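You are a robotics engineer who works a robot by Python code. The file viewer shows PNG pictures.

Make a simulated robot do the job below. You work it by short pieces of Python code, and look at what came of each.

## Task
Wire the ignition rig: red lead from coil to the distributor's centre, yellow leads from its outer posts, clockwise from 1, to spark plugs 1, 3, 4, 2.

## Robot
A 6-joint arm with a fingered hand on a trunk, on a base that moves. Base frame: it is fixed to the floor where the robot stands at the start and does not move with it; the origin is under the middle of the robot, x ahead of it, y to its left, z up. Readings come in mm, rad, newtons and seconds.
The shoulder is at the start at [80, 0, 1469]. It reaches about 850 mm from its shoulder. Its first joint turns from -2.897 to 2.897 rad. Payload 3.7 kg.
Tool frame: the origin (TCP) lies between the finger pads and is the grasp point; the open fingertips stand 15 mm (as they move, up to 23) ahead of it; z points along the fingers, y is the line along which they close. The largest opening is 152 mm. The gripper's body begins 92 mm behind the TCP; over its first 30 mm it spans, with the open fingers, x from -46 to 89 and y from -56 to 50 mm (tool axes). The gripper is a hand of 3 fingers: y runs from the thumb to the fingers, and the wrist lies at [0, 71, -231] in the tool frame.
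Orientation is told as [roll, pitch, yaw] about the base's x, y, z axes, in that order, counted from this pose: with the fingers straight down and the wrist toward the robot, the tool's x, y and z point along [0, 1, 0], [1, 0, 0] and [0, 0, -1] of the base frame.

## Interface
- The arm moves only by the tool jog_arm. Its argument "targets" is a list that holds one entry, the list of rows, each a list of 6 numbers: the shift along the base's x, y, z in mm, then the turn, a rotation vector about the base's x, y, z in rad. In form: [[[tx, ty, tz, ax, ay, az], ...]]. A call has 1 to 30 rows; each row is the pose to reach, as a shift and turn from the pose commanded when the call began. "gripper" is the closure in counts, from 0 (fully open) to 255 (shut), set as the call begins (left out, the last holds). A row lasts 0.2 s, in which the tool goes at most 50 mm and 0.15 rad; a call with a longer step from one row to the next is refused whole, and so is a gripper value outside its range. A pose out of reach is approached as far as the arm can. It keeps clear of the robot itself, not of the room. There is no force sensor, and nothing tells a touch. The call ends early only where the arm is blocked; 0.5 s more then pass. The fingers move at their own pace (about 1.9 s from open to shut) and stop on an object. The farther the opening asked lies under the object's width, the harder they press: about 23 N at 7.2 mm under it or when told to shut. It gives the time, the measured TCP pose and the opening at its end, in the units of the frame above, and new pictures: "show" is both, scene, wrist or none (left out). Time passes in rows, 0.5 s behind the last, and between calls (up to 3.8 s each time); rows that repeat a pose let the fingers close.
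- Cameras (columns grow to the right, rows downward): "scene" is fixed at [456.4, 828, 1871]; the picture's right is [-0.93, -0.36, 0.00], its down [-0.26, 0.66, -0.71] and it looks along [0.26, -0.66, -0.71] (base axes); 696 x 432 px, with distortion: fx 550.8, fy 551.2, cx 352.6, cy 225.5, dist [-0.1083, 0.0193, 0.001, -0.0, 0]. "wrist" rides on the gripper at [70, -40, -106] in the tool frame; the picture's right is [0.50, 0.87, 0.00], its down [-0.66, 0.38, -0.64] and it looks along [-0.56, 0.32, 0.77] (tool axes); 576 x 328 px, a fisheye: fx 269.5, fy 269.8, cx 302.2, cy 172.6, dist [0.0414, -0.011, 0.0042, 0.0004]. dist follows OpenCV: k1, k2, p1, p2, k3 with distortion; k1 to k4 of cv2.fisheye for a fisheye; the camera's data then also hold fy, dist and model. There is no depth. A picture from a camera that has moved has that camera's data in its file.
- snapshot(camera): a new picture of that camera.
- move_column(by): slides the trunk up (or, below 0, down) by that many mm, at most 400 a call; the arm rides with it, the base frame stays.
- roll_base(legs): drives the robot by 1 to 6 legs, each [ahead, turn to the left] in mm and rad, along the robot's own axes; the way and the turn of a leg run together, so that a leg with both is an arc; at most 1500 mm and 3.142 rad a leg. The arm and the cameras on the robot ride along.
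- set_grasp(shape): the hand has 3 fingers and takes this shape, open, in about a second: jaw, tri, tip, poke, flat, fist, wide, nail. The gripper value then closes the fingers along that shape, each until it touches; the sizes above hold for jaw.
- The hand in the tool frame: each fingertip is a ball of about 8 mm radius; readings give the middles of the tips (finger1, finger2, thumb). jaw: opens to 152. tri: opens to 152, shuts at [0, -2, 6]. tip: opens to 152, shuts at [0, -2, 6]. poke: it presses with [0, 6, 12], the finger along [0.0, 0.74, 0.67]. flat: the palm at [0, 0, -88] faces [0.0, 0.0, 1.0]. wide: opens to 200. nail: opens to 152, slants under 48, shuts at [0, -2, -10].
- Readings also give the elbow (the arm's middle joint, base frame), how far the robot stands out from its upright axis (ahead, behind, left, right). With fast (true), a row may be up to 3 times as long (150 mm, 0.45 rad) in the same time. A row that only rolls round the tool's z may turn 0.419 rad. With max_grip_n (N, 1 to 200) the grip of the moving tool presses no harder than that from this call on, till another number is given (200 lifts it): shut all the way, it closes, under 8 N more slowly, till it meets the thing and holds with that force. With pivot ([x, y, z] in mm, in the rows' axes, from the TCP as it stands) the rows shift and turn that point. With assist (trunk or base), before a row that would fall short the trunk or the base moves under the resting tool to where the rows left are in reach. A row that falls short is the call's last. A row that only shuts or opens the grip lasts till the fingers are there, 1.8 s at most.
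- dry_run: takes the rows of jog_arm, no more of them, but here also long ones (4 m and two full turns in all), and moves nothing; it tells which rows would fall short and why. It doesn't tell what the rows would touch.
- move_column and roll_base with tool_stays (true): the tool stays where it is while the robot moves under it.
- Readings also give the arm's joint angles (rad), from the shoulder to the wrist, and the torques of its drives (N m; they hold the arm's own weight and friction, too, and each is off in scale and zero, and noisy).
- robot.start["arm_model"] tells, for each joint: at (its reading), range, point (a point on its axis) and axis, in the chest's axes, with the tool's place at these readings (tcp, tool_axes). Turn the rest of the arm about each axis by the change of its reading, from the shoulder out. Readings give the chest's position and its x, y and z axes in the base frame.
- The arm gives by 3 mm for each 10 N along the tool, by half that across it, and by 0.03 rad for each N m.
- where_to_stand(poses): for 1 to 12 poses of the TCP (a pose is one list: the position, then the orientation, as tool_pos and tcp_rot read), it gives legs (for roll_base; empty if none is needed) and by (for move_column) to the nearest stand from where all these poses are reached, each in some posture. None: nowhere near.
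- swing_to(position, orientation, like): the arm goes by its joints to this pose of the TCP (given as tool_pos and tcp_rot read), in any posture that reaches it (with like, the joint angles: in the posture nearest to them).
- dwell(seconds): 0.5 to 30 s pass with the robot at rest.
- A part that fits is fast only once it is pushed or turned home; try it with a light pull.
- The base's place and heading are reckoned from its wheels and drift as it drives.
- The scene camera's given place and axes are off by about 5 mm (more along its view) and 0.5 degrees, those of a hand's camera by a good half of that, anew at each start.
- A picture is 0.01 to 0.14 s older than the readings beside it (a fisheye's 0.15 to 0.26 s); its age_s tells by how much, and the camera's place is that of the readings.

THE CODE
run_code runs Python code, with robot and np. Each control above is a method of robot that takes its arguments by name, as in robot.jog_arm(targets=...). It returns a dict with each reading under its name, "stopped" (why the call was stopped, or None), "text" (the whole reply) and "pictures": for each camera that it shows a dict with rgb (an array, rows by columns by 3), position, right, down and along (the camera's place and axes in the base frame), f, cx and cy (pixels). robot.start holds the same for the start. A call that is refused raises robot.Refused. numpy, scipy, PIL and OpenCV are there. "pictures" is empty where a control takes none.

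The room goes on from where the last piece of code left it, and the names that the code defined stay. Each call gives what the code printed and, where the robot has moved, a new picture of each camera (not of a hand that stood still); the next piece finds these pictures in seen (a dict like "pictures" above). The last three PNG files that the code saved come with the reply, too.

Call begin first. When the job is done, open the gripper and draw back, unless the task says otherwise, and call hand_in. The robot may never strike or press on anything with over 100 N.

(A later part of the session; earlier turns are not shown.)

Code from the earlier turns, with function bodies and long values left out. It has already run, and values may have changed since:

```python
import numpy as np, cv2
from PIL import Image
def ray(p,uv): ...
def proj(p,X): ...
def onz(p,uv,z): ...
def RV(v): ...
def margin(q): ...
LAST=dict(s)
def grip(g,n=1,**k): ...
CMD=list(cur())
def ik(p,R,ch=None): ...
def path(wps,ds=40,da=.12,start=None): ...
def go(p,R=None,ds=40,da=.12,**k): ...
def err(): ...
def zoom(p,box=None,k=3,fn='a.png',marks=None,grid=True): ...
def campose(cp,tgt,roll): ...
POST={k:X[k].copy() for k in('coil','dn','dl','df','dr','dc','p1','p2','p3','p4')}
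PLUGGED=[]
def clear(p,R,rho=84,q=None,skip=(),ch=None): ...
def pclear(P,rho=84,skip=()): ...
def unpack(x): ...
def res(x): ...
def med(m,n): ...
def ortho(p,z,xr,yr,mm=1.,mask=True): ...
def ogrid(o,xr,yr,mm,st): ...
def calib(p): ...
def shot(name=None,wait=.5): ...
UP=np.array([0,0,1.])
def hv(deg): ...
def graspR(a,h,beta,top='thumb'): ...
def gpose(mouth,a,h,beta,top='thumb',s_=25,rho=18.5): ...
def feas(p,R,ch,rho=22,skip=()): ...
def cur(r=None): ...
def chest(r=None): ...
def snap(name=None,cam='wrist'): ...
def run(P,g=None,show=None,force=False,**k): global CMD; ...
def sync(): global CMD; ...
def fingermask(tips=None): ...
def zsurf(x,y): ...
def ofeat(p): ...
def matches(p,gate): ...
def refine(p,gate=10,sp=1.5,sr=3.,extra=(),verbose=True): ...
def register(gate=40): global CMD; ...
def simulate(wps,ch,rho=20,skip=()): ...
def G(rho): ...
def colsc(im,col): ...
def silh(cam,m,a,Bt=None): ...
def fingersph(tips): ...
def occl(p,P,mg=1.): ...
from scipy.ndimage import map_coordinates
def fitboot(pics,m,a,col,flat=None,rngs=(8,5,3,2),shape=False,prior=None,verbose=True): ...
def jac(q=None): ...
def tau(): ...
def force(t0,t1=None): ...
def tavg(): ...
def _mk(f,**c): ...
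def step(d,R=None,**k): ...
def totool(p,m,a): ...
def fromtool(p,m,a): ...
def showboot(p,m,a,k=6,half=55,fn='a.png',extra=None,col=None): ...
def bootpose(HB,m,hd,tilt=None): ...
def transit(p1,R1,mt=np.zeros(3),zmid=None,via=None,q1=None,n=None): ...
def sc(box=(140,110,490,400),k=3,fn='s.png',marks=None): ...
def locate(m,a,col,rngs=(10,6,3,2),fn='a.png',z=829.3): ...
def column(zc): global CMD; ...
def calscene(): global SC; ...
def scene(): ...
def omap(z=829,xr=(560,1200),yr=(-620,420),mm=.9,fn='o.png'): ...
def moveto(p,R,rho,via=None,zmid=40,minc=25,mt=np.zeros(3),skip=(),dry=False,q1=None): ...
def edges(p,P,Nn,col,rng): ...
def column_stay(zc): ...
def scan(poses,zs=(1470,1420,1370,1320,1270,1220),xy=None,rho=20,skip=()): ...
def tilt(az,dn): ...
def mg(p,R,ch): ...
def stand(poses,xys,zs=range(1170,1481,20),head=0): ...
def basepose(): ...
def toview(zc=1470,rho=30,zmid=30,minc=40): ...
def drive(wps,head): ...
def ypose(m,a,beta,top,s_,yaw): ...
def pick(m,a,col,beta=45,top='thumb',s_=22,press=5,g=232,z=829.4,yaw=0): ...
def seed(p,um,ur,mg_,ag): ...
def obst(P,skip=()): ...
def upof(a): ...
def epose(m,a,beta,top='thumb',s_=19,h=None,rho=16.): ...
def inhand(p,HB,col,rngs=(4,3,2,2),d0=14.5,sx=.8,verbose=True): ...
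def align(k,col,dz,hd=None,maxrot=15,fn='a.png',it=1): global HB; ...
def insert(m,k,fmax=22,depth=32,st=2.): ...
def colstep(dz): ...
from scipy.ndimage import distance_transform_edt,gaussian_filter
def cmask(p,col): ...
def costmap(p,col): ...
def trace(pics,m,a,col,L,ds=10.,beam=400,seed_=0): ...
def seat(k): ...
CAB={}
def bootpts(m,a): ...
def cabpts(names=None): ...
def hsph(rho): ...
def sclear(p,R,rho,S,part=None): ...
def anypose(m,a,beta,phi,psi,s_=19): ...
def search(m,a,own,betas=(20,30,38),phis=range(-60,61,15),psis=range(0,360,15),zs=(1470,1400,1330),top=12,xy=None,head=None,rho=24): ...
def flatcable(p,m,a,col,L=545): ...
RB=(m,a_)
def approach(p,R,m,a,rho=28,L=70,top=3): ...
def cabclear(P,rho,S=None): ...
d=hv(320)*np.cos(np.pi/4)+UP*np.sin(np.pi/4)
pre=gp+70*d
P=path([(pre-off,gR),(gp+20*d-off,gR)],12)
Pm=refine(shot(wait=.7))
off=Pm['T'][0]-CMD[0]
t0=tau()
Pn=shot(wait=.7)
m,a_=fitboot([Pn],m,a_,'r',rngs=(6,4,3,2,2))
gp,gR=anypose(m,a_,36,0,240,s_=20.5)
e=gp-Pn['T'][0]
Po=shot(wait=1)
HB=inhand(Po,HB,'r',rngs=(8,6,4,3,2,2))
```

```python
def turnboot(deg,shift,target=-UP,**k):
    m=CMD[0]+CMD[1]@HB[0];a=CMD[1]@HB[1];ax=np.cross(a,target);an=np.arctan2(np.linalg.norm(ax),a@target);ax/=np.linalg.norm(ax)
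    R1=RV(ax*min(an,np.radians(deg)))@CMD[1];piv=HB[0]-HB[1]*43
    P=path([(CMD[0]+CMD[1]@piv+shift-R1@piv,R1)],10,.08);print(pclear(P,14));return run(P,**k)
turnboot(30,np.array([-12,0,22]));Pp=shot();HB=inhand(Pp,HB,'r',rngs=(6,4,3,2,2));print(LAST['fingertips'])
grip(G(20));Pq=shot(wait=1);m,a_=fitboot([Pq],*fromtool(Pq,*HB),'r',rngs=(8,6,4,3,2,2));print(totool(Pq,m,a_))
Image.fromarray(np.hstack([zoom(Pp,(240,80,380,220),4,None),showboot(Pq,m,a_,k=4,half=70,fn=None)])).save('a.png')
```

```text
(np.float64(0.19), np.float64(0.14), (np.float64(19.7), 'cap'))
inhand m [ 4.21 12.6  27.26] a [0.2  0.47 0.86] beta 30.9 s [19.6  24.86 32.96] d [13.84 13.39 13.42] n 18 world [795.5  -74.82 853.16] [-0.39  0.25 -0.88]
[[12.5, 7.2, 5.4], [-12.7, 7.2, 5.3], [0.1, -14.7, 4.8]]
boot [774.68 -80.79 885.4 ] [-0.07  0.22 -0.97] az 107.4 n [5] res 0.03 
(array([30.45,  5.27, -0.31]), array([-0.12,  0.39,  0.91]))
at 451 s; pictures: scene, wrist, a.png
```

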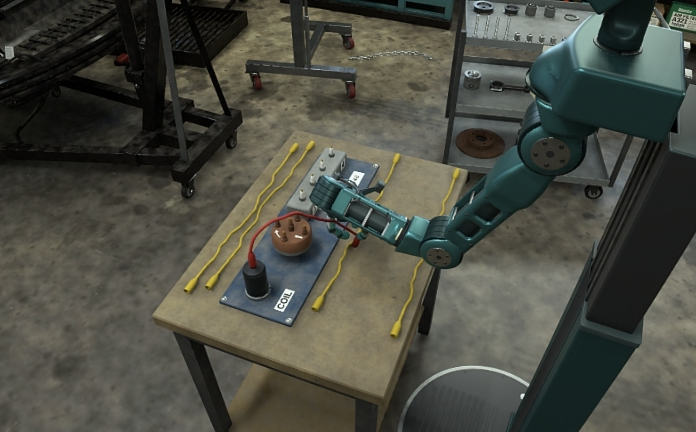

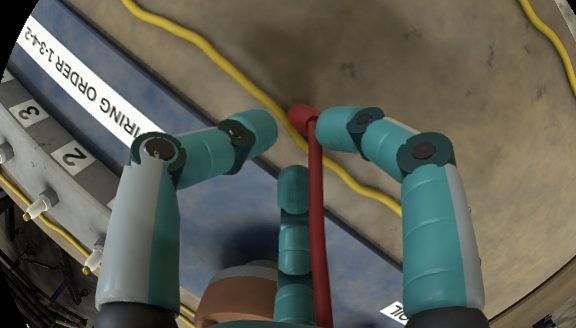

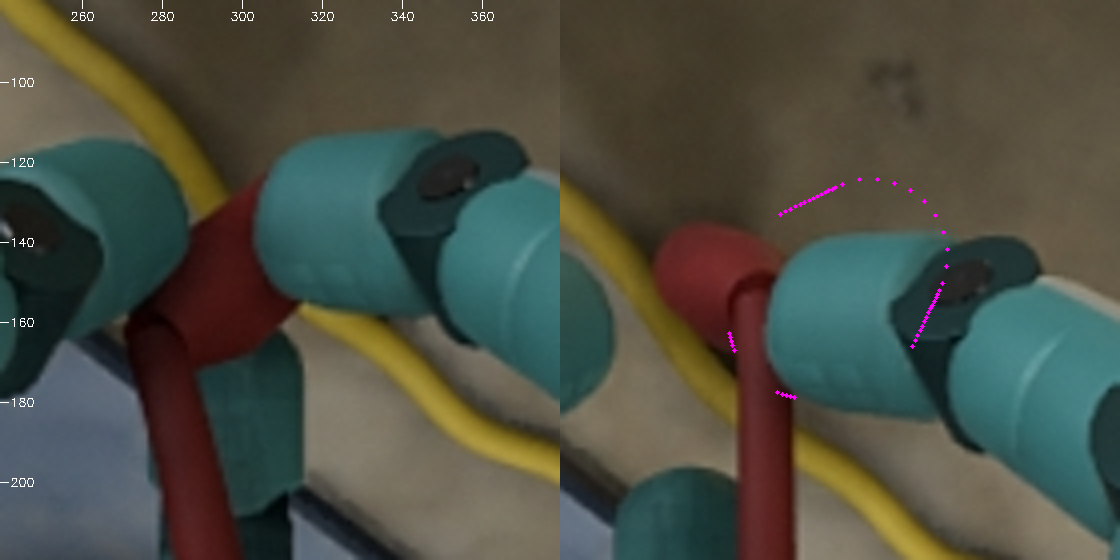

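```python
grip(G(30));Pq=refine(shot(wait=1));S_=scene()
zoom(Pq,(260,70,360,170),7,'a.png');zoom(S_,(320,210,390,270),12,'b.png')
print(Pq['T'],onz(Pq,(299,114),826),Pq['position'])
```

```text
refine n 51 d [-0.79  1.65 -0.69  0.89 -1.29 -2.24] res 0.26 tcp shift [-0.58  1.65 -0.61]
(array([804.74, -79.28, 880.66]), array([[-0.97, -0.19, -0.12],
       [-0.16,  0.97, -0.19],
       [ 0.15, -0.17, -0.97]])) [802.66 -85.4  826.  ] [ 757.72 -105.44 1001.12]
at 453 s; pictures: scene, wrist, a.png, b.png
```

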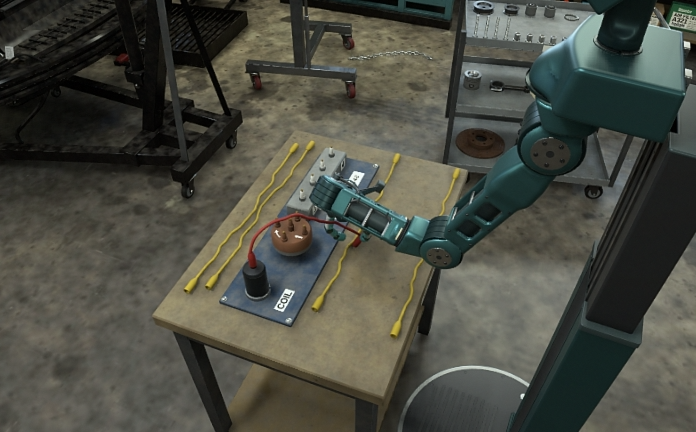

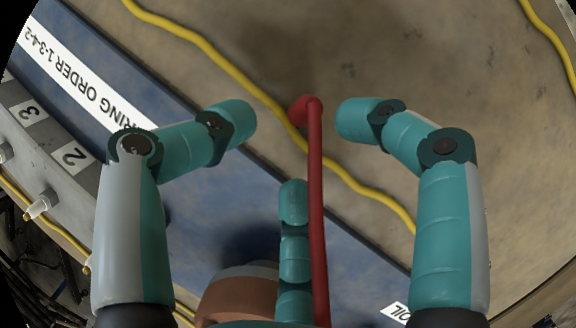

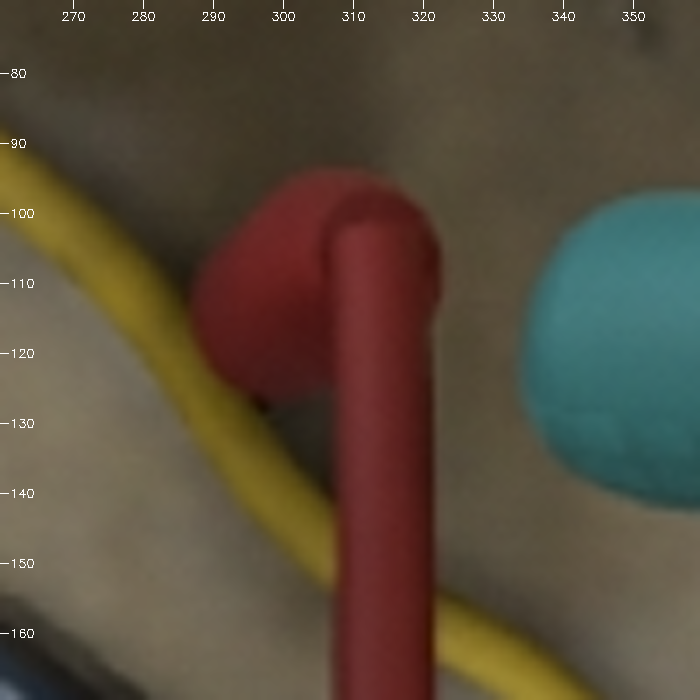

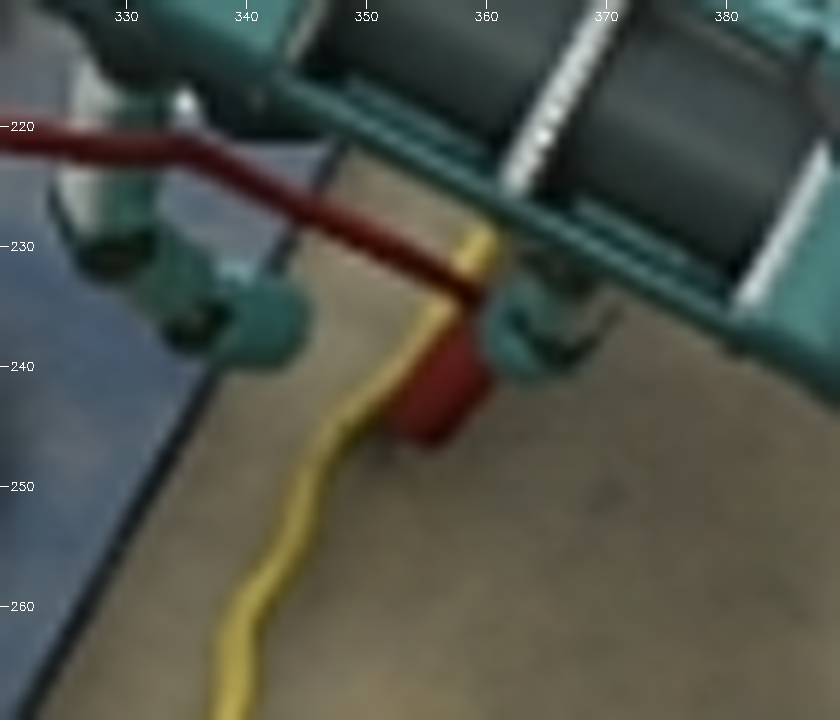

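```python
m=onz(Pq,(300.2,114),824.5);d_=ray(Pq,(312.3,103));o=Pq['position'];b_=d_@(m-o);t=b_-np.sqrt(b_*b_-((m-o)@(m-o)-43**2));rear=o+t*d_;a_=(m-rear)/43;print(m,rear,a_,np.degrees(np.arccos(-a_[2])))
def rings(m,a):
    e1=upof(a);e2=np.cross(a,e1);return np.array([m-a*t+r*(np.cos(w)*e1+np.sin(w)*e2) for t,r in((0,8.4),(30,8.4),(43,4)) for w in np.arange(0,6.28,.3)])
Image.fromarray(np.hstack([zoom(Pq,(270,80,340,150),7,None,marks=proj(Pq,rings(m,a_)),grid=False),zoom(S_,(320,200,390,270),7,None,marks=proj(S_,rings(m,a_)),grid=False)])).save('a.png')
c_,_=trace([Pq,S_],m,a_,'r',130);print(c_[::2])
CAB['red']=np.r_[CAB['red'][:24],c_[1:]]
o=search(m,a_,'red',betas=(8,18),phis=range(0,360,45),psis=range(0,360,15),zs=(1350,),rho=22,top=8);RB=(m,a_)
```

```text
[802.51 -84.62 824.5 ] [784.01 -88.35 863.14] [ 0.43  0.09 -0.9 ] 26.028977571238837
trace cost/pt/view 1.23 end [832.99 -35.74 939.31] [ 0.61  0.75 -0.24] top 942.0
[[784.01 -88.35 863.14]
 [779.46 -90.38 882.45]
 [780.92 -89.02 902.3 ]
 [789.01 -80.99 918.53]
 [800.27 -69.98 930.77]
 [813.16 -57.35 939.33]
 [826.87 -43.27 941.73]]
[10.2, 8, 315, 120, 4.7, 8.0, 12.7, 0.62, 1350, 'ygap az', 113]
[10.2, 8, 315, 105, 4.9, 9.4, 12.7, 0.6, 1350, 'ygap az', 128]
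[10.2, 8, 315, 0, 4.7, 8.0, 12.7, 0.51, 1350, 'ygap az', -123]
[10.2, 8, 270, 135, 4.0, 8.9, 18.7, 0.43, 1350, 'ygap az', 142]
[10.2, 8, 90, 270, 5.3, 5.5, 21.6, 0.77, 1350, 'ygap az', -169]
[10.2, 8, 45, 330, 5.8, 13.6, 15.8, 0.41, 1350, 'ygap az', 176]
[10.2, 8, 45, 315, 7.0, 5.0, 15.8, 0.73, 1350, 'ygap az', -168]
[10.2, 8, 45, 15, 4.9, 5.3, 15.9, 0.46, 1350, 'ygap az', 132]
at 453 s; pictures: a.png
```

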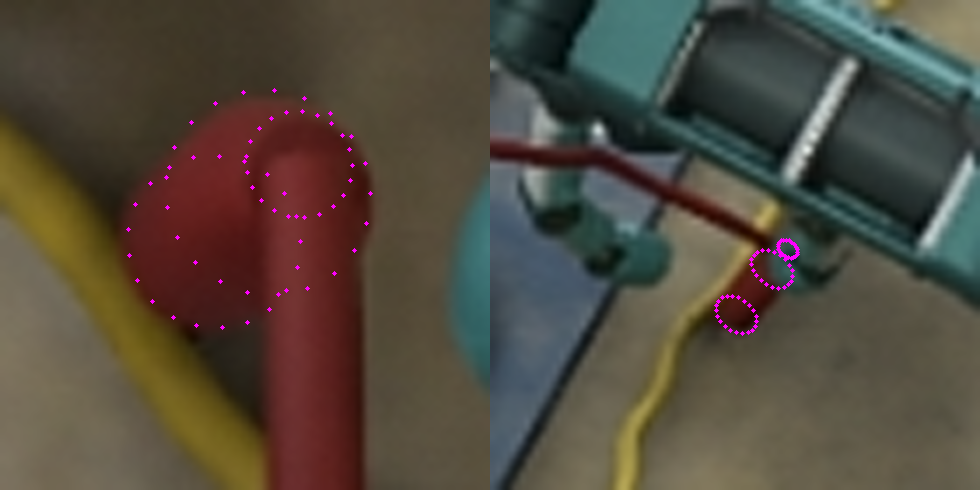

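```python
def trace(pics,m,a,col,L,ds=10.,beam=400,seed_=0,free=False):
    rg=np.random.default_rng(seed_);CM=[costmap(p,col) for p in pics]
    Dd=np.array([-a])
    if free:
        Dd=rg.normal(size=(300,3));Dd/=np.linalg.norm(Dd,axis=1)[:,None];Dd=Dd[Dd@-a>-.1]
    Pp=np.repeat(np.array([[m-a*43]]),len(Dd),0);cs=np.zeros(len(Dd))
    for i in range(int(round(L/ds))):
        K=60;d=Dd[:,None]+rg.normal(size=(len(Dd),K,3))*.22;d/=np.linalg.norm(d,axis=2)[...,None];Q=(Pp[:,-1][:,None]+d*ds).reshape(-1,3)
        c=(cs[:,None]+6*((d-Dd[:,None])**2).sum(2)).ravel()+(Q[:,2]<823)*10
        for p,cm in zip(pics,CM):
            uv=proj(p,Q);c=c+map_coordinates(cm,[uv[:,1],uv[:,0]],order=1,cval=2.5)
        o=np.argsort(c);_,u=np.unique(np.round(Q[o]/1.5),axis=0,return_index=True);o=o[np.sort(u)[:beam]]
        Pp=np.concatenate([Pp[o//K],Q[o][:,None]],1);Dd=d.reshape(-1,3)[o];cs=c[o]
    print('trace cost/pt/view',(cs[0]/len(Pp[0])/len(pics)).round(2),'end',Pp[0][-1],Dd[0],'top',Pp[0][:,2].max().round());return Pp[0],Dd[0]
c_,_=trace([Pq,S_],*RB,'r',130,free=True);print(c_[::2])
CAB['red']=np.r_[CAB['red'][:24],c_[1:]]
o=search(*RB,'red',betas=(12,20),phis=range(0,360,45),psis=range(0,360,15),zs=(1350,),rho=22,top=0)
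for x in [x for x in o if 30<x[-1]<110][:8]: print([float(v) if isinstance(v,np.floating) else v for v in x],anypose(*RB,*x[1:4])[1][:,2])
```

```text
trace cost/pt/view 1.19 end [852.29 -14.31 922.26] [ 0.57  0.82 -0.09] top 924.0
[[784.01 -88.35 863.14]
 [789.53 -82.03 881.26]
 [797.15 -73.78 897.7 ]
 [806.95 -63.69 911.86]
 [819.92 -51.35 920.48]
 [834.43 -38.29 924.41]
 [846.59 -22.47 923.15]]
[9.7, 12, 225, 270, 5.8, 8.2, 45.6, 0.39, 1350, 'ygap az', 59] [ 0.58 -0.03 -0.81]
[9.7, 12, 135, 345, 3.9, 8.7, 49.7, 0.53, 1350, 'ygap az', 79] [ 0.52  0.26 -0.81]
[9.5, 12, 90, 30, 4.1, 12.6, 45.5, 0.37, 1350, 'ygap az', 78] [ 0.38  0.29 -0.88]
[9.5, 12, 45, 60, 7.9, 3.7, 37.1, 0.42, 1350, 'ygap az', 90] [ 0.26  0.2  -0.94]
[9.2, 12, 90, 15, 6.1, 3.4, 45.5, 0.55, 1350, 'ygap az', 93] [ 0.38  0.29 -0.88]
[8.8, 12, 180, 315, 3.0, 11.5, 49.7, 0.45, 1350, 'ygap az', 63] [ 0.6   0.12 -0.79]
[8.6, 12, 45, 75, 6.6, 14.6, 37.0, 0.25, 1350, 'ygap az', 75] [ 0.26  0.2  -0.94]
[8.4, 12, 270, 225, 6.1, 5.8, 36.9, 0.23, 1350, 'ygap az', 56] [ 0.46 -0.12 -0.88]
at 453 s; pictures: none, as the robot has not moved
```

```python
gp,gR=anypose(*RB,12,45,70,s_=19);off=Pq['T'][0]-CMD[0]
P=path([(gp-gR[:,2]*25-off,gR),(gp-off,gR)],8,.08);print(pclear(P,28),cabclear(P,28,np.r_[cabpts(),bootpts(*RB)]))
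run(P,g=G(28));Pr=refine(shot(wait=.7));print(Pr['T'][0]-gp)
Image.fromarray(zoom(Pr,(240,80,380,220),5,None,marks=proj(Pr,rings(*RB)))).save('a.png')
```

```text
(np.float64(0.21), np.float64(0.06), (np.float64(6.0), 'table')) [2. 3. 4. 5. 6. 7. 7. 7. 8. 7. 7. 6. 7.]
refine n 35 d [-1.52  2.95 -0.46  0.61 -2.05 -1.11] res 0.33 tcp shift [-1.32  2.89 -0.23]
[ 1.48 -0.21  0.05]
at 456 s; pictures: scene, wrist, a.png
```

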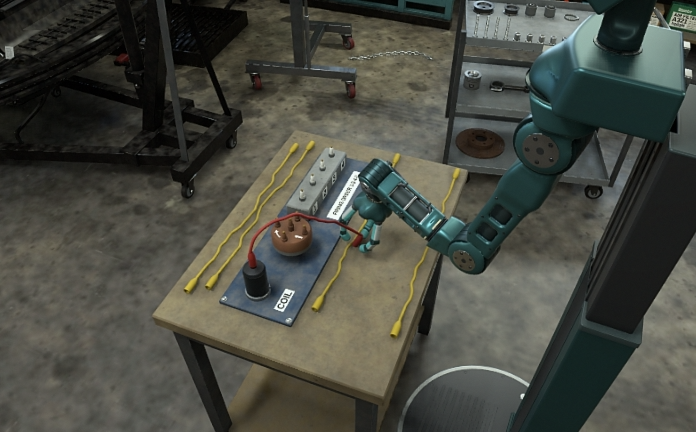

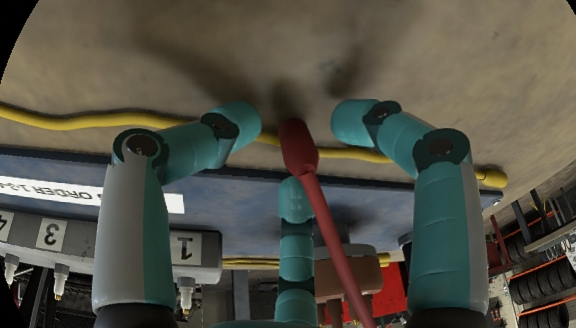

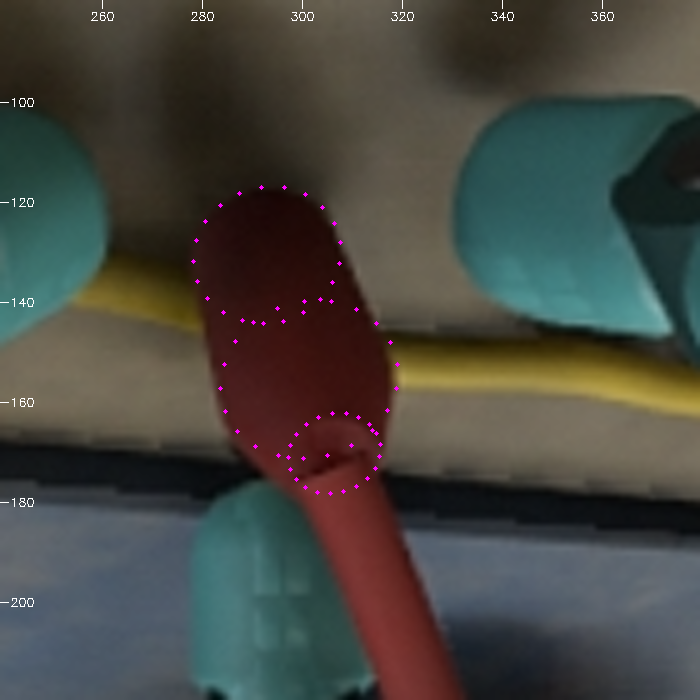

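```python
m,a_=fitboot([Pr],*RB,'r',rngs=(4,3,2,2));gp,gR=anypose(m,a_,12,45,70,s_=20.5);e=gp-Pr['T'][0];print(e);step(np.clip(e,-3,3))
grip(238);Ps=shot(wait=.8);print(LAST['finger_gap'],LAST['fingertips']);HB=inhand(Ps,(totool(Pr,m,a_)[0]-gR.T@e,totool(Pr,m,a_)[1]),'r',rngs=(8,6,4,3,2,2))
step([0,0,30],ds=10);Ps=shot();HB=inhand(Ps,HB,'r',rngs=(6,4,3,2,2));showboot(Ps,*fromtool(Ps,*HB),col='r',k=5)
def holdpose(HB,m,gapaz):
    mt,at=HB;ht=np.array([0,1.,0]);ht-=at*(ht@at);ht/=np.linalg.norm(ht);h=hv(gapaz)
    R=np.array([-UP,h,np.cross(-UP,h)]).T@np.array([at,ht,np.cross(at,ht)]);return np.array(m,float)-R@mt,R
for gz in(60,75,90,105,120,135):
    ps=[holdpose(HB,POST['dc']+[0,0,dz],gz) for dz in(25,-28)];print(gz,stand(ps,[basepose()[:2]],range(1300,1481,20),basepose()[2])[0][::2],clear(*holdpose(HB,POST['dc']-[0,0,25],gz),14,skip=['dc']))
```

```text
boot [802.79 -84.8  824.47] [ 0.38  0.07 -0.92] az 10.3 n [49] res 0.11 
[-0.59  0.35  1.82]
17.1 [[12.6, 6.5, 4.4], [-10.8, 6.5, 4.5], [-0.2, -13.6, 4.6]]
inhand m [-0.56 -1.87 25.59] a [-0.03 -0.03  1.  ] beta 2.1 s [21.74 21.02 20.69] d [14.82 13.35 12.25] n 19 world [801.52 -85.32 824.74] [ 0.28  0.17 -0.94]
inhand m [-1.17 -1.98 26.2 ] a [-0.04 -0.03  1.  ] beta 2.9 s [23.22 21.6  21.94] d [13.75 13.   12.61] n 20 world [801.9  -85.93 853.7 ] [ 0.29  0.16 -0.94]
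60 (-1.0, 1480) (np.float64(4.9), 'df')
75 (0.08, 1400) (np.float64(6.4), 'df')
90 (0.23, 1420) (np.float64(6.1), 'dr')
105 (0.33, 1440) (np.float64(7.0), 'dr')
120 (0.49, 1440) (np.float64(6.6), 'dn')
135 (0.59, 1440) (np.float64(6.3), 'dl')
at 460 s; pictures: scene, wrist, a.png
```

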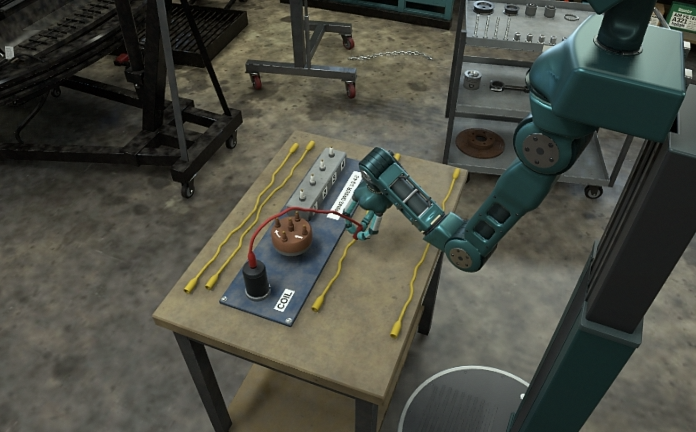

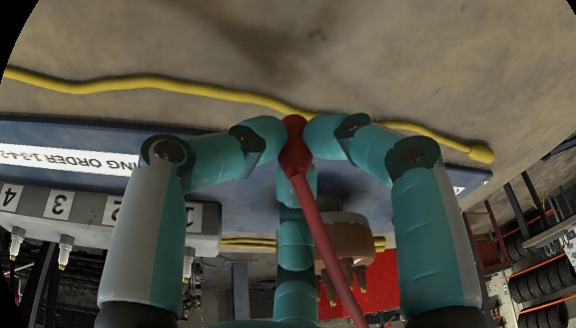

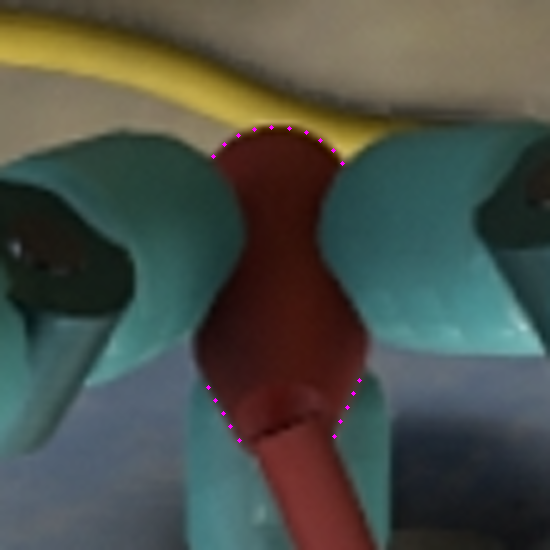

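```python
column(1435)
p2=holdpose(HB,POST['dc']+[0,0,22],108);moveto(*p2,14,via=[[860,-55,965]],zmid=0,mt=HB[0],minc=15)
p,m,a_=align('dc','r',12,it=2);sc()
```

```text
moveto 14 (np.float64(0.18), np.float64(0.09), (np.float64(33.4), 'dc'))
refine n 86 d [-1.39  1.37 -0.76  2.81 -1.15 -0.1 ] res 0.21 tcp shift [-1.26  1.67 -0.54]
inhand m [-1.11 -1.88 26.5 ] a [-0.04 -0.02  1.  ] beta 2.2 s [23.35 21.79 21.  ] d [13.89 13.16 12.79] n 19 world [939.35  -4.4  963.2 ] [-0.01  0.02 -1.  ]
 mouth err [-3.01  2.24 23.45] tilt 1.0
refine n 85 d [-1.35  1.93 -0.6   0.47  0.46 -1.16] res 0.23 tcp shift [-1.33  1.92 -0.59]
inhand m [-0.96 -1.74 26.54] a [-0.03 -0.01  1.  ] beta 1.9 s [23.3  21.84 21.09] d [13.82 13.18 12.84] n 19 world [942.69  -7.4  950.93] [-0.01  0.01 -1.  ]
 mouth err [ 0.33 -0.76 11.19] tilt 0.5
refine n 94 d [-0.73  1.51 -0.95  2.17 -0.81 -0.28] res 0.23 tcp shift [-0.62  1.73 -0.79]
inhand m [-0.78 -1.85 26.71] a [-0.02 -0.02  1.  ] beta 1.7 s [23.43 22.13 21.18] d [13.8  13.18 12.85] n 19 world [942.51  -7.18 950.41] [-0.01 -0.01 -1.  ]
 mouth err [ 0.14 -0.54 10.66] tilt 0.6 q [-0.11  0.72  0.    1.   -0.67 -1.56 -1.89]
at 472 s; pictures: scene, wrist, a.png, s.png
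```

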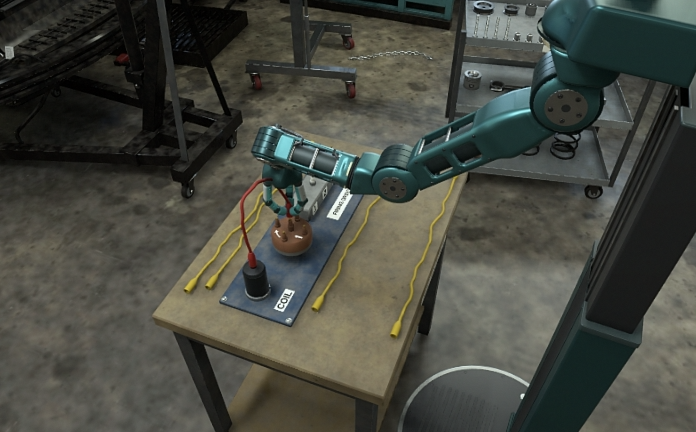

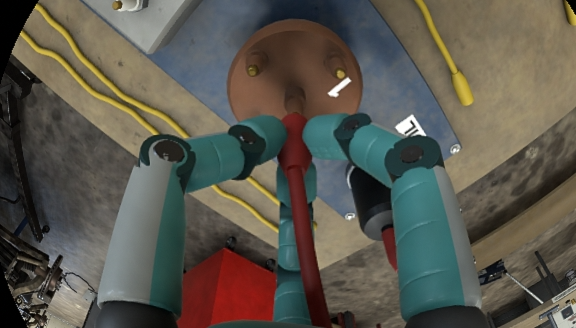

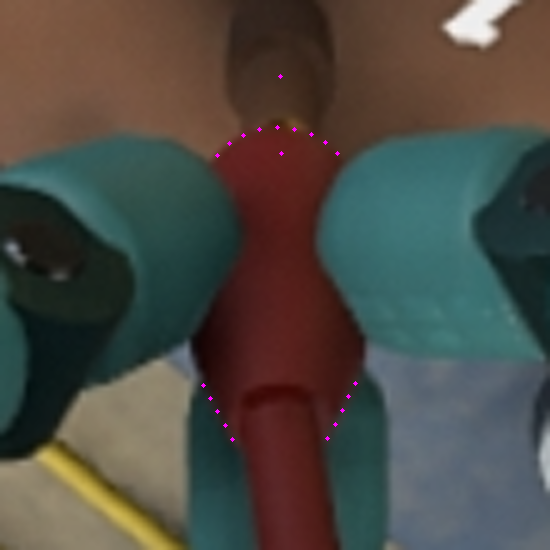

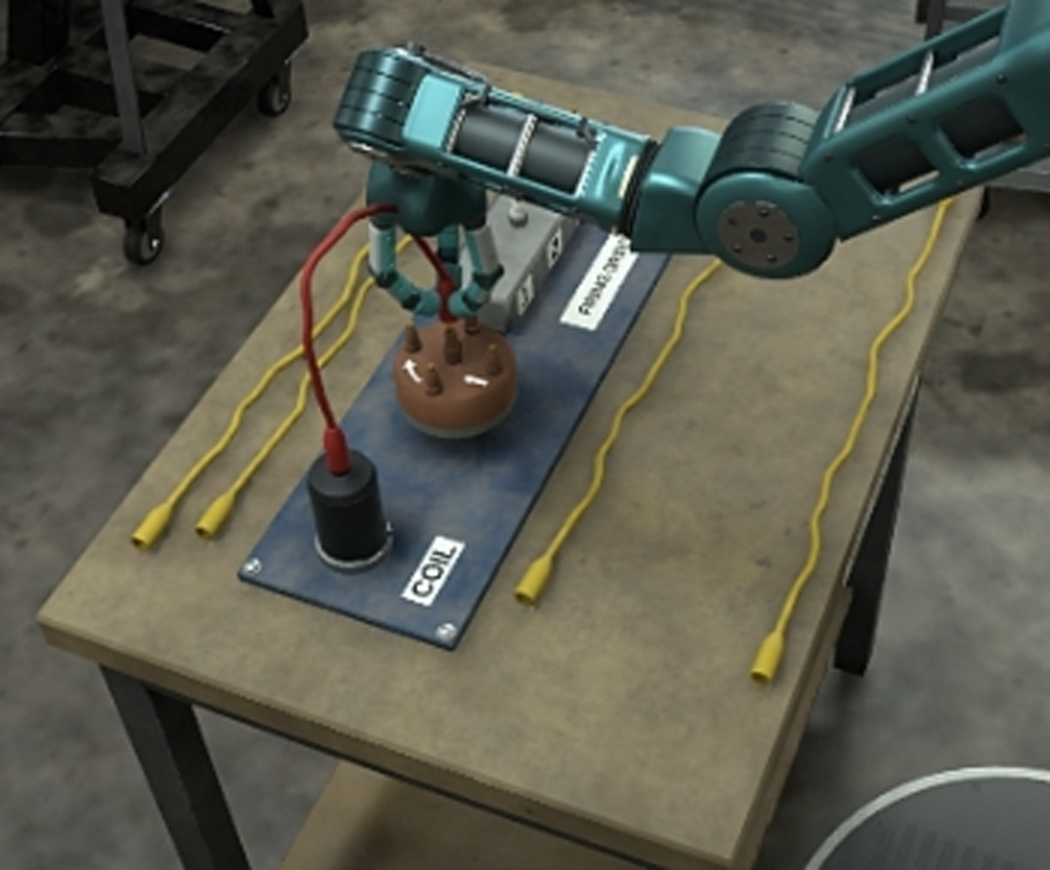

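```python
def depth(k,col,fn=None):
    global HB
    p=refine(shot(),verbose=False);HB=inhand(p,HB,col,rngs=(6,4,3,2,2));m,a=fromtool(p,*HB);print(' DEPTH',m-POST[k],'tilt',np.degrees(np.arccos(-a[2])).round(1))
    if fn: showboot(p,m,a,col=col,k=5,fn=fn)
    return m
def insert(m,k,fmax=21,dmax=40):
    d0=m[2]-POST[k][2];step([0,0,-(d0-6)],ds=4);t0=tau();step([0,0,-2]);t0=(t0+tau())/2;z0=tavg()[2];c=4.;log=[]
    while c>-dmax:
        st=3 if -8<c else 2;step([0,0,-st]);c-=st;F_=force(t0);act=4+tavg()[2]-z0;log.append(f'{c:.0f}/{act:.1f}:{F_[2]:.0f}({F_[0]:.0f},{F_[1]:.0f})')
        if F_[2]>fmax or np.hypot(*F_[:2])>12 or (act>-6 and F_[2]>8) or act<-25: break
    print(' '.join(log));return t0
def pull(t0,f=-6):
    log=[]
    for i in range(9):
        F_=force(t0);step([0,0,4 if F_[2]>6 else 2]);F_=force(t0);log.append(f'{F_[2]:.0f}')
        if F_[2]<f: break
    print('pull',' '.join(log))
t0=insert(m,'dc');m=depth('dc','r','a.png')
```

```text
1/1.3:0(1,0) -2/-2.5:-0(0,-0) -5/-5.8:-1(0,-0) -8/-8.6:1(-0,-0) -10/-10.2:2(-0,0) -12/-10.3:4(1,1) -14/-12.1:5(1,1) -16/-14.1:4(1,1) -18/-15.7:5(0,1) -20/-16.6:7(0,1) -22/-17.7:9(-0,1) -24/-18.3:11(-1,1) -26/-19.1:13(-1,0) -28/-19.3:15(-1,0) -30/-19.2:17(-1,1) -32/-23.2:17(-2,2) -34/-23.7:19(-2,1) -36/-24.4:22(-3,2)
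inhand m [ 0.19 -1.87 24.71] a [0.01 0.01 1.  ] beta 0.6 s [21.17 21.72 19.5 ] d [13.97 12.93 11.79] n 20 world [942.25  -6.39 918.22] [-0.03  0.   -1.  ]
 DEPTH [ -0.11   0.25 -21.53] tilt 1.9
at 485 s; pictures: scene, wrist, a.png
```

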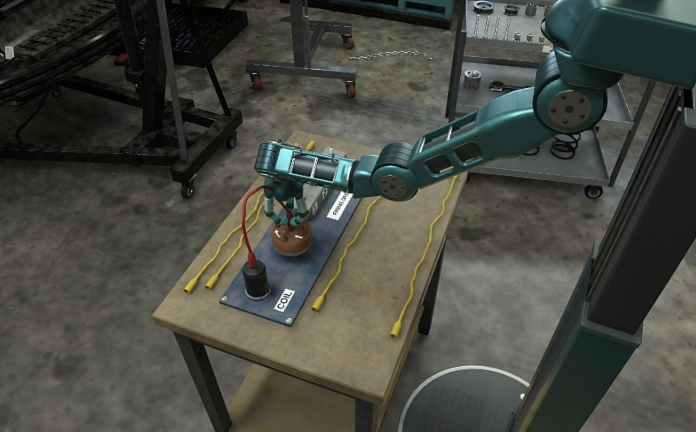

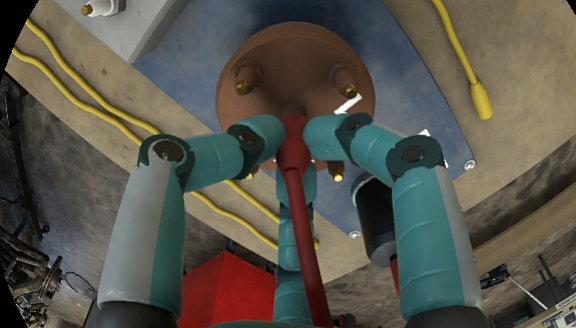

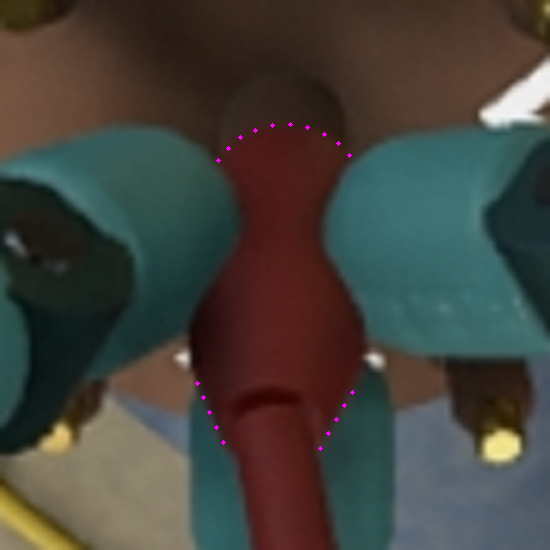

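```python
pull(t0);m=depth('dc','r')
step([0,0,-3]);grip(G(31));PLUGGED.append('dc');step([0,0,14]);P=path([(CMD[0]+hv(280)*75+[0,0,35],None)],15);print(pclear(P,31,skip=['dc']));run(P)
p=refine(shot());m,a_=fitboot([p],seat('dc'),-UP,'r',rngs=(5,3,2,2));print(m-POST['dc']);sc()
```

```text
pull 16 9 4 0 -1 -5 -9
inhand m [-0.52 -1.97 27.16] a [-0.03  0.01  1.  ] beta 1.9 s [24.05 23.79 23.15] d [13.87 13.15 12.69] n 19 world [942.26  -5.77 918.82] [-0.01  0.02 -1.  ]
 DEPTH [ -0.11   0.87 -20.92] tilt 1.3
(np.float64(0.49), np.float64(0.03), (np.float64(23.2), 'df'))
refine n 95 d [-2.34  1.59 -0.29  2.   -0.89 -0.08] res 0.16 tcp shift [-2.24  1.81 -0.13]
boot [942.46  -5.07 917.46] [-0.01 -0.   -1.  ] az -177.3 n [41] res 0.08 
[  0.1    1.57 -22.29]
at 493 s; pictures: scene, wrist, s.png
```

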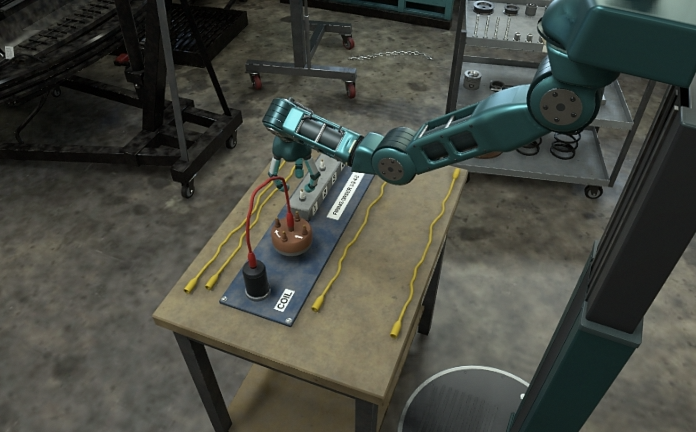

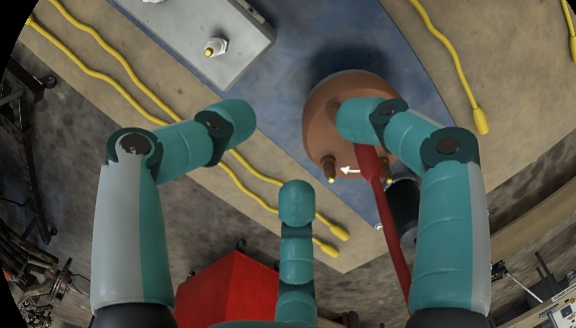

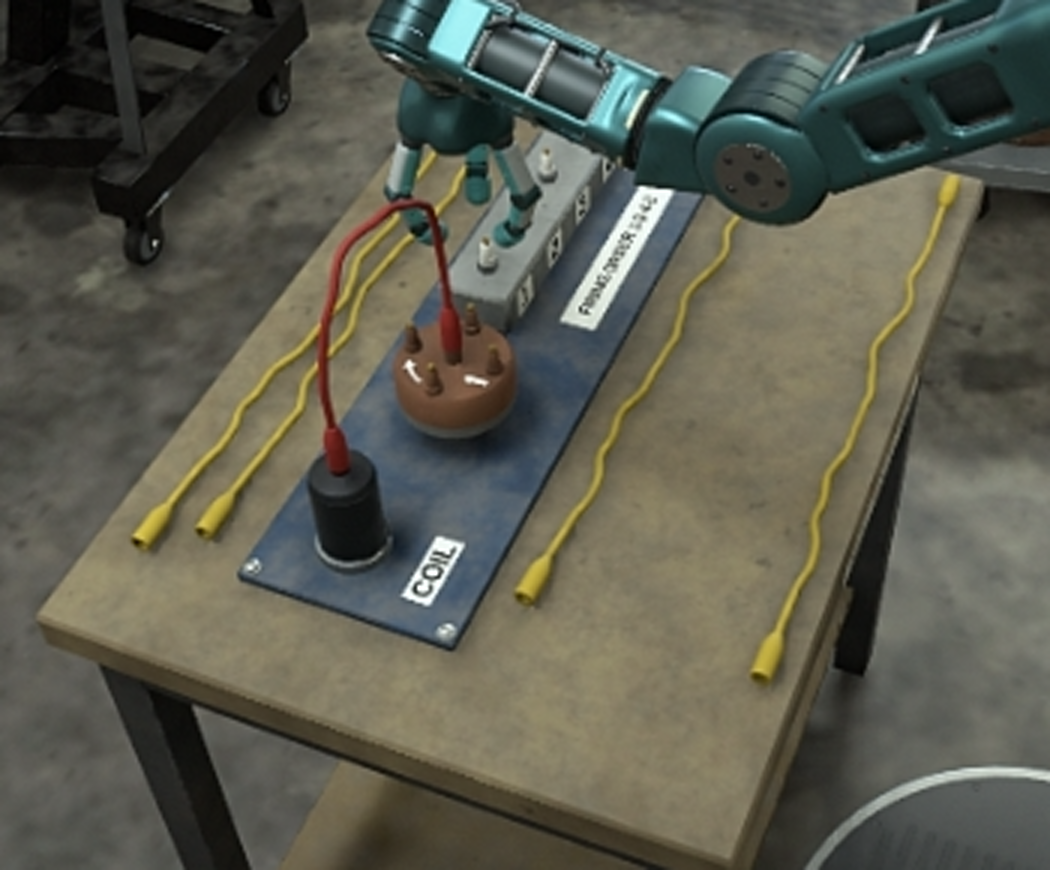

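```python
run(path([(CMD[0]+[-40,-60,30],None)],20));V1=refine(shot());column(1470)
p,R=campose(np.array([720,-200,1200.]),[900,-40,900],0.55);moveto(p,R,31,via=[[850,-190,1080]],zmid=0);grip(0);V2=refine(shot(wait=1.5));S2=scene()
CAB['red'],d=trace([V1,V2,S2],seat('dc'),-UP,'r',380,free=True);print(CAB['red'][::3])
Image.fromarray(np.hstack([zoom(V2,(130,0,430,260),2.5,None,marks=proj(V2,CAB['red'])),zoom(S2,(220,150,400,313),4,None,marks=proj(S2,CAB['red']))[:650]])).save('a.png');omap()
```

```text
refine n 111 d [-2.14  1.79  0.44  0.72 -0.58 -1.12] res 0.2 tcp shift [-2.01  1.81  0.51]
moveto 59 (np.float64(0.31), np.float64(0.07), (np.float64(119.2), 'dc'))
refine n 166 d [ 0.39  0.7  -0.44 -0.09  1.98  0.78] res 0.21 tcp shift [ 0.15  0.75 -0.58]
trace cost/pt/view 1.49 end [1006.27  -39.27 1019.45] [-0.65 -0.06  0.76] top 1084.0
[[ 942.36   -6.64  962.15]
 [ 943.21   -8.68  991.98]
 [ 944.75   -7.89 1021.89]
 [ 944.47   -1.75 1051.16]
 [ 948.59    7.21 1078.81]
 [ 967.69   27.74 1080.49]
 [ 986.25   43.53 1063.2 ]
 [ 999.85   53.1  1038.66]
 [1006.4    54.58 1009.91]
 [1019.72   34.38  992.63]
 [1032.48    8.24  985.64]
 [1036.87  -20.24  987.43]
 [1019.49  -36.68 1004.73]]
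at 512 s; pictures: scene, wrist, a.png, o.png
```

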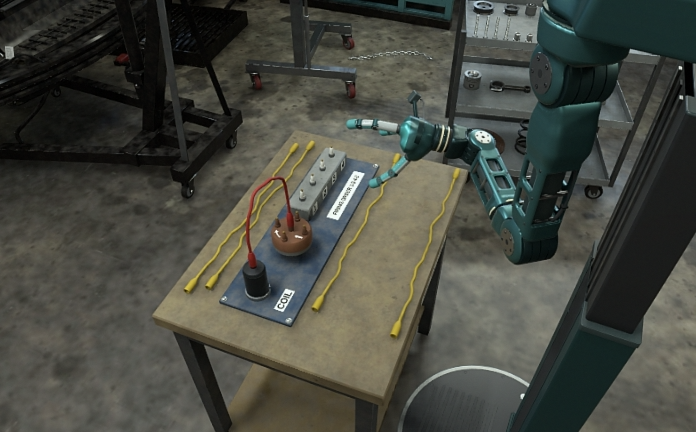

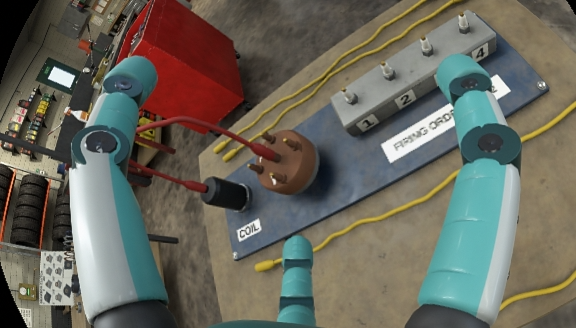

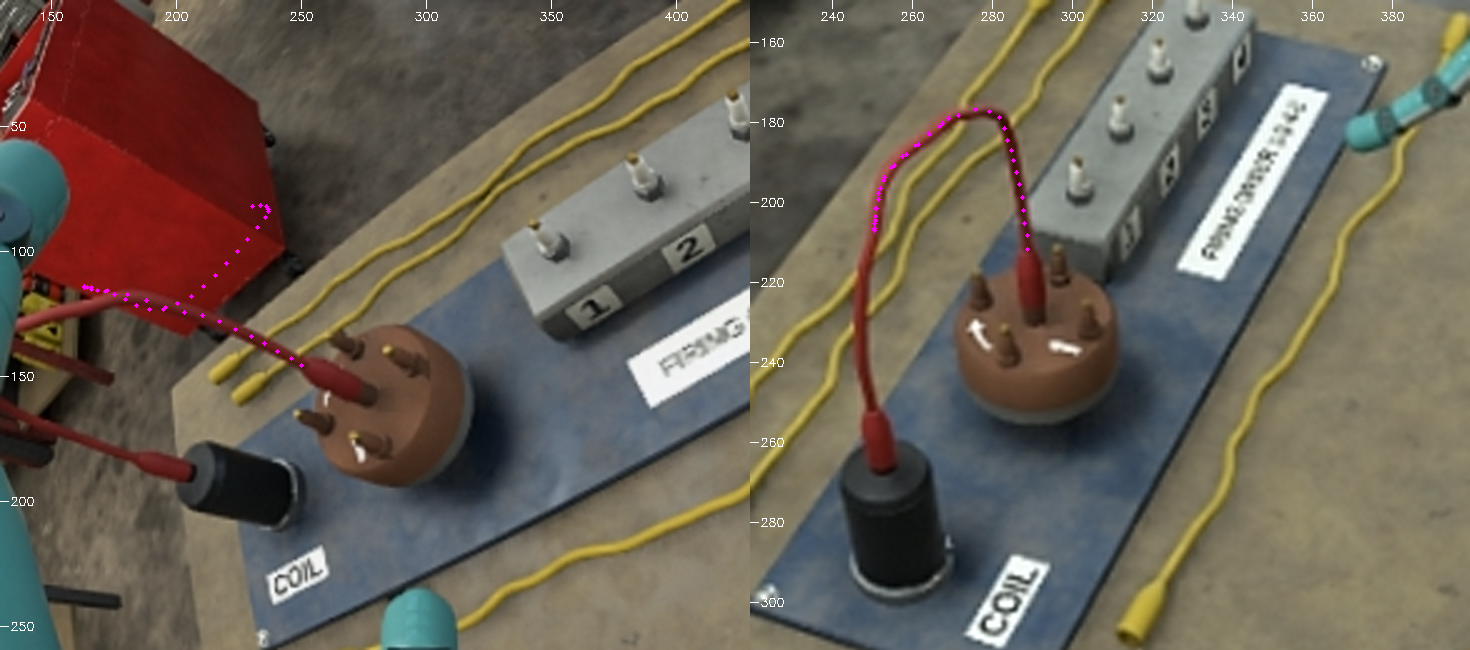

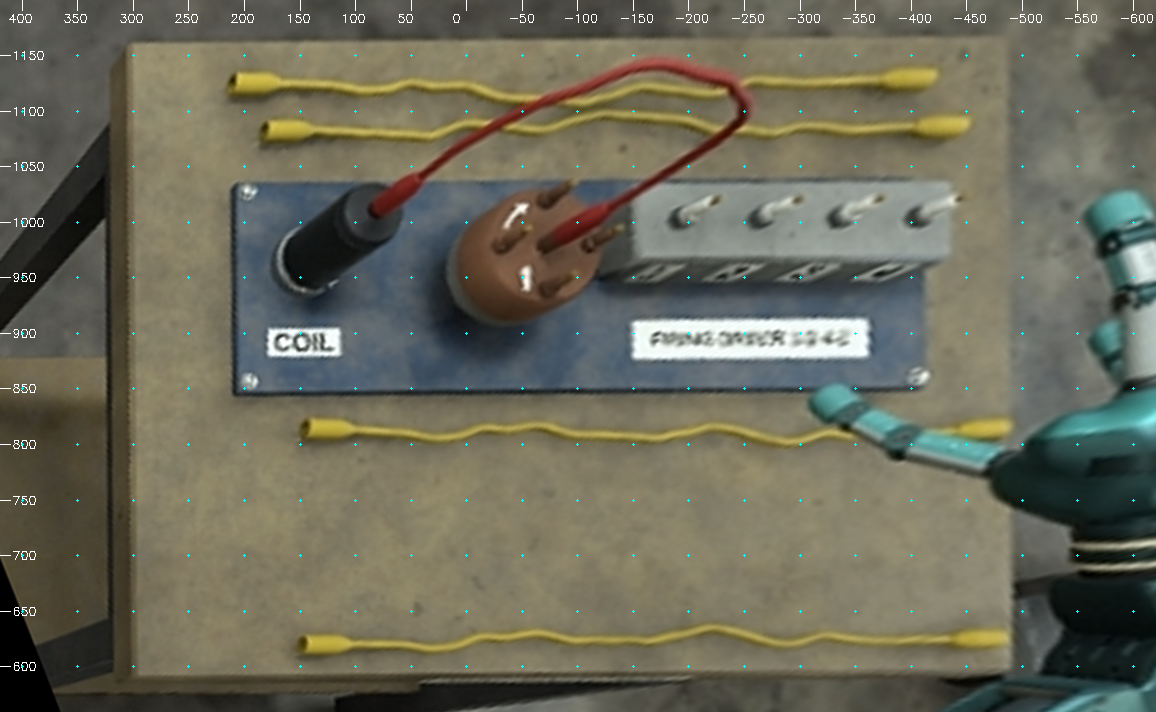

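```python
def costmap(p,col):
    m=cmask(p,col);big=cv2.dilate(cv2.erode(m.astype(np.uint8),np.ones((27,27),np.uint8)),np.ones((31,31),np.uint8))>0
    d=distance_transform_edt(~m)-np.minimum(distance_transform_edt(m),3)*.5+1.5
    d=np.minimum(gaussian_filter(d,.7),6.);d[big]=2.5
    if p['model']=='fisheye': oc=fingermask(p['tips'])>0
    else:
        f=p['rgb'].astype(float)+4;oc=cv2.dilate((((f[...,1]-f[...,0])/f.sum(2)>.07)&(f[...,1]>f[...,2]*.9)).astype(np.uint8),np.ones((7,7),np.uint8))>0
    d[oc]=np.minimum(d[oc],2.5);return d
def trace(pics,m,a,col,L,ds=10.,beam=600,seed_=0,free=True,end=None,avoid=None):
    rg=np.random.default_rng(seed_);CM=[costmap(p,col) for p in pics]
    Dd=np.array([-a])
    if free:
        Dd=rg.normal(size=(300,3));Dd/=np.linalg.norm(Dd,axis=1)[:,None];Dd=Dd[Dd@-a>.2]
    Pp=np.repeat(np.array([[m-a*43]]),len(Dd),0);cs=np.zeros(len(Dd));n=int(round(L/ds))
    for i in range(n):
        K=50;d=Dd[:,None]+rg.normal(size=(len(Dd),K,3))*.22;d/=np.linalg.norm(d,axis=2)[...,None];Q=(Pp[:,-1][:,None]+d*ds).reshape(-1,3)
        c=(cs[:,None]+6*((d-Dd[:,None])**2).sum(2)).ravel()+(Q[:,2]<823)*10
        if end is not None: c=c+np.clip(np.linalg.norm(Q-end,axis=1)-(n-1-i)*ds-8,0,None)*.5
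        if avoid is not None: c=c+(np.linalg.norm(Q[:,None]-avoid[None,::2],axis=2).min(1)<12)*2.
        for p,cm in zip(pics,CM):
            uv=proj(p,Q);c=c+map_coordinates(cm,[uv[:,1],uv[:,0]],order=1,cval=2.5)
        o=np.argsort(c);_,u=np.unique(np.round(Q[o]/2),axis=0,return_index=True);o=o[np.sort(u)[:beam]]
        Pp=np.concatenate([Pp[o//K],Q[o][:,None]],1);Dd=d.reshape(-1,3)[o];cs=c[o]
    print('trace cost/pt/view',(cs[0]/len(Pp[0])/len(pics)).round(2),'end',Pp[0][-1],Dd[0],'top',Pp[0][:,2].max().round());return Pp[0],Dd[0]
CAB['red'],d=trace([V1,V2,S2],seat('dc'),-UP,'r',380,end=seat('coil')+[0,0,43]);print(CAB['red'][::4].round().tolist())
for top in('thumb','f1'):
    A_=[gpose([812,-478,829.5],hv(-90),UP,45,top),gpose([790,-575,832],hv(-92),UP,45,top),epose(np.array([790,-575,804.]),tilt(-92,15)[0],30,top)]
    for hd in(250,280,300):
        B_=[gpose(POST['p1']+[0,0,dz],-UP,hv(hd),14,top) for dz in(25,-32)]
        print(top,hd,[(stand(A_,[xy],range(1270,1481,30))[0][::2],stand(B_,[xy],range(1270,1481,30))[0][::2]) for xy in([330,-150],[330,-250],[330,-330])])
```

```text
trace cost/pt/view 1.86 end [960.07 148.42 964.45] [-0.07 -0.02 -1.  ] top 1102.0
[[942.0, -7.0, 962.0], [944.0, -9.0, 1002.0], [944.0, -3.0, 1041.0], [945.0, 7.0, 1079.0], [944.0, 38.0, 1101.0], [967.0, 70.0, 1094.0], [965.0, 107.0, 1083.0], [958.0, 136.0, 1063.0], [963.0, 145.0, 1024.0], [962.0, 149.0, 984.0]]
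thumb 250 [((0.65, 1270), (0.07, 1330)), ((0.43, 1330), (-1.0, 1480)), ((0.26, 1360), (-1.0, 1480))]
thumb 280 [((0.65, 1270), (0.21, 1300)), ((0.43, 1330), (0.13, 1300)), ((0.26, 1360), (-1.0, 1480))]
thumb 300 [((0.65, 1270), (0.29, 1300)), ((0.43, 1330), (0.26, 1270)), ((0.26, 1360), (-1.0, 1480))]
f1 250 [((0.81, 1330), (0.23, 1450)), ((0.8, 1330), (0.06, 1480)), ((0.61, 1300), (0.0, 1270))]
f1 280 [((0.81, 1330), (0.48, 1300)), ((0.8, 1330), (0.43, 1330)), ((0.61, 1300), (0.36, 1360))]
f1 300 [((0.81, 1330), (0.17, 1270)), ((0.8, 1330), (0.32, 1270)), ((0.61, 1300), (0.28, 1270))]
at 512 s; pictures: none, as the robot has not moved
```

```python
for xy in([330,-150],[330,-230]):
  for top in('thumb','f1'):
    ch=(np.r_[xy,1330.],np.eye(3));print(xy,top)
    for nm,ps in[('pinch',gpose([812,-478,829.5],hv(-90),UP,45,top)),('edge',epose(np.array([790,-575,804.]),tilt(-92,15)[0],30,top))]+[(hd,gpose(POST['p1']+[0,0,-5],-UP,hv(hd),14,top)) for hd in(220,250,280,300)]:
        print('  ',nm,[q[[0,1,3,4,5,6]].round(2).tolist() for q in ik(*ps,ch) if margin(q)>0])
```

```text
[330, -150] thumb
   pinch [[0.23, 0.38, 1.05, -1.52, -1.34, -1.44]]
   edge [[0.45, 0.51, 0.71, -1.63, -1.15, -1.23]]
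   220 []
   250 [[-0.01, 0.99, 0.7, -0.44, -1.84, -1.3]]
   280 [[-0.01, 0.99, 0.72, -0.45, -1.62, -1.78]]
   300 [[-0.01, 0.98, 0.73, -0.39, -1.49, -2.1]]
[330, -150] f1
   pinch [[0.46, 0.24, 1.54, -0.04, -1.09, 1.93]]
   edge [[0.68, 0.36, 1.26, 0.1, -0.94, 1.7]]
   220 [[0.03, 0.54, 1.52, -0.09, -1.22, -2.75]]
   250 [[0.15, 0.62, 1.36, 0.41, -1.24, 2.92]]
   280 [[0.2, 0.82, 0.98, 0.74, -1.39, 2.34]]
   300 [[0.2, 1.1, 0.38, 0.85, -1.42, 1.86]]
[330, -230] thumb
   pinch [[0.03, 0.34, 1.11, -1.49, -1.53, -1.45]]
   edge [[0.28, 0.38, 0.94, -1.54, -1.32, -1.34]]
   220 []
   250 [[-0.15, 1.04, 0.6, -0.41, -1.85, -1.15]]
   280 [[-0.15, 1.03, 0.63, -0.45, -1.64, -1.63]]
   300 [[-0.15, 1.02, 0.64, -0.42, -1.49, -1.95]]
[330, -230] f1
   pinch [[0.25, 0.16, 1.65, -0.18, -1.15, 2.14]]
   edge [[0.51, 0.22, 1.48, -0.03, -1.0, 1.9]]
   220 [[-0.14, 0.55, 1.5, -0.23, -1.23, -2.59]]
   250 []
   280 [[0.05, 0.78, 1.06, 0.68, -1.33, 2.48]]
   300 [[0.06, 0.98, 0.63, 0.82, -1.41, 2.06]]
at 512 s; pictures: none, as the robot has not moved
```

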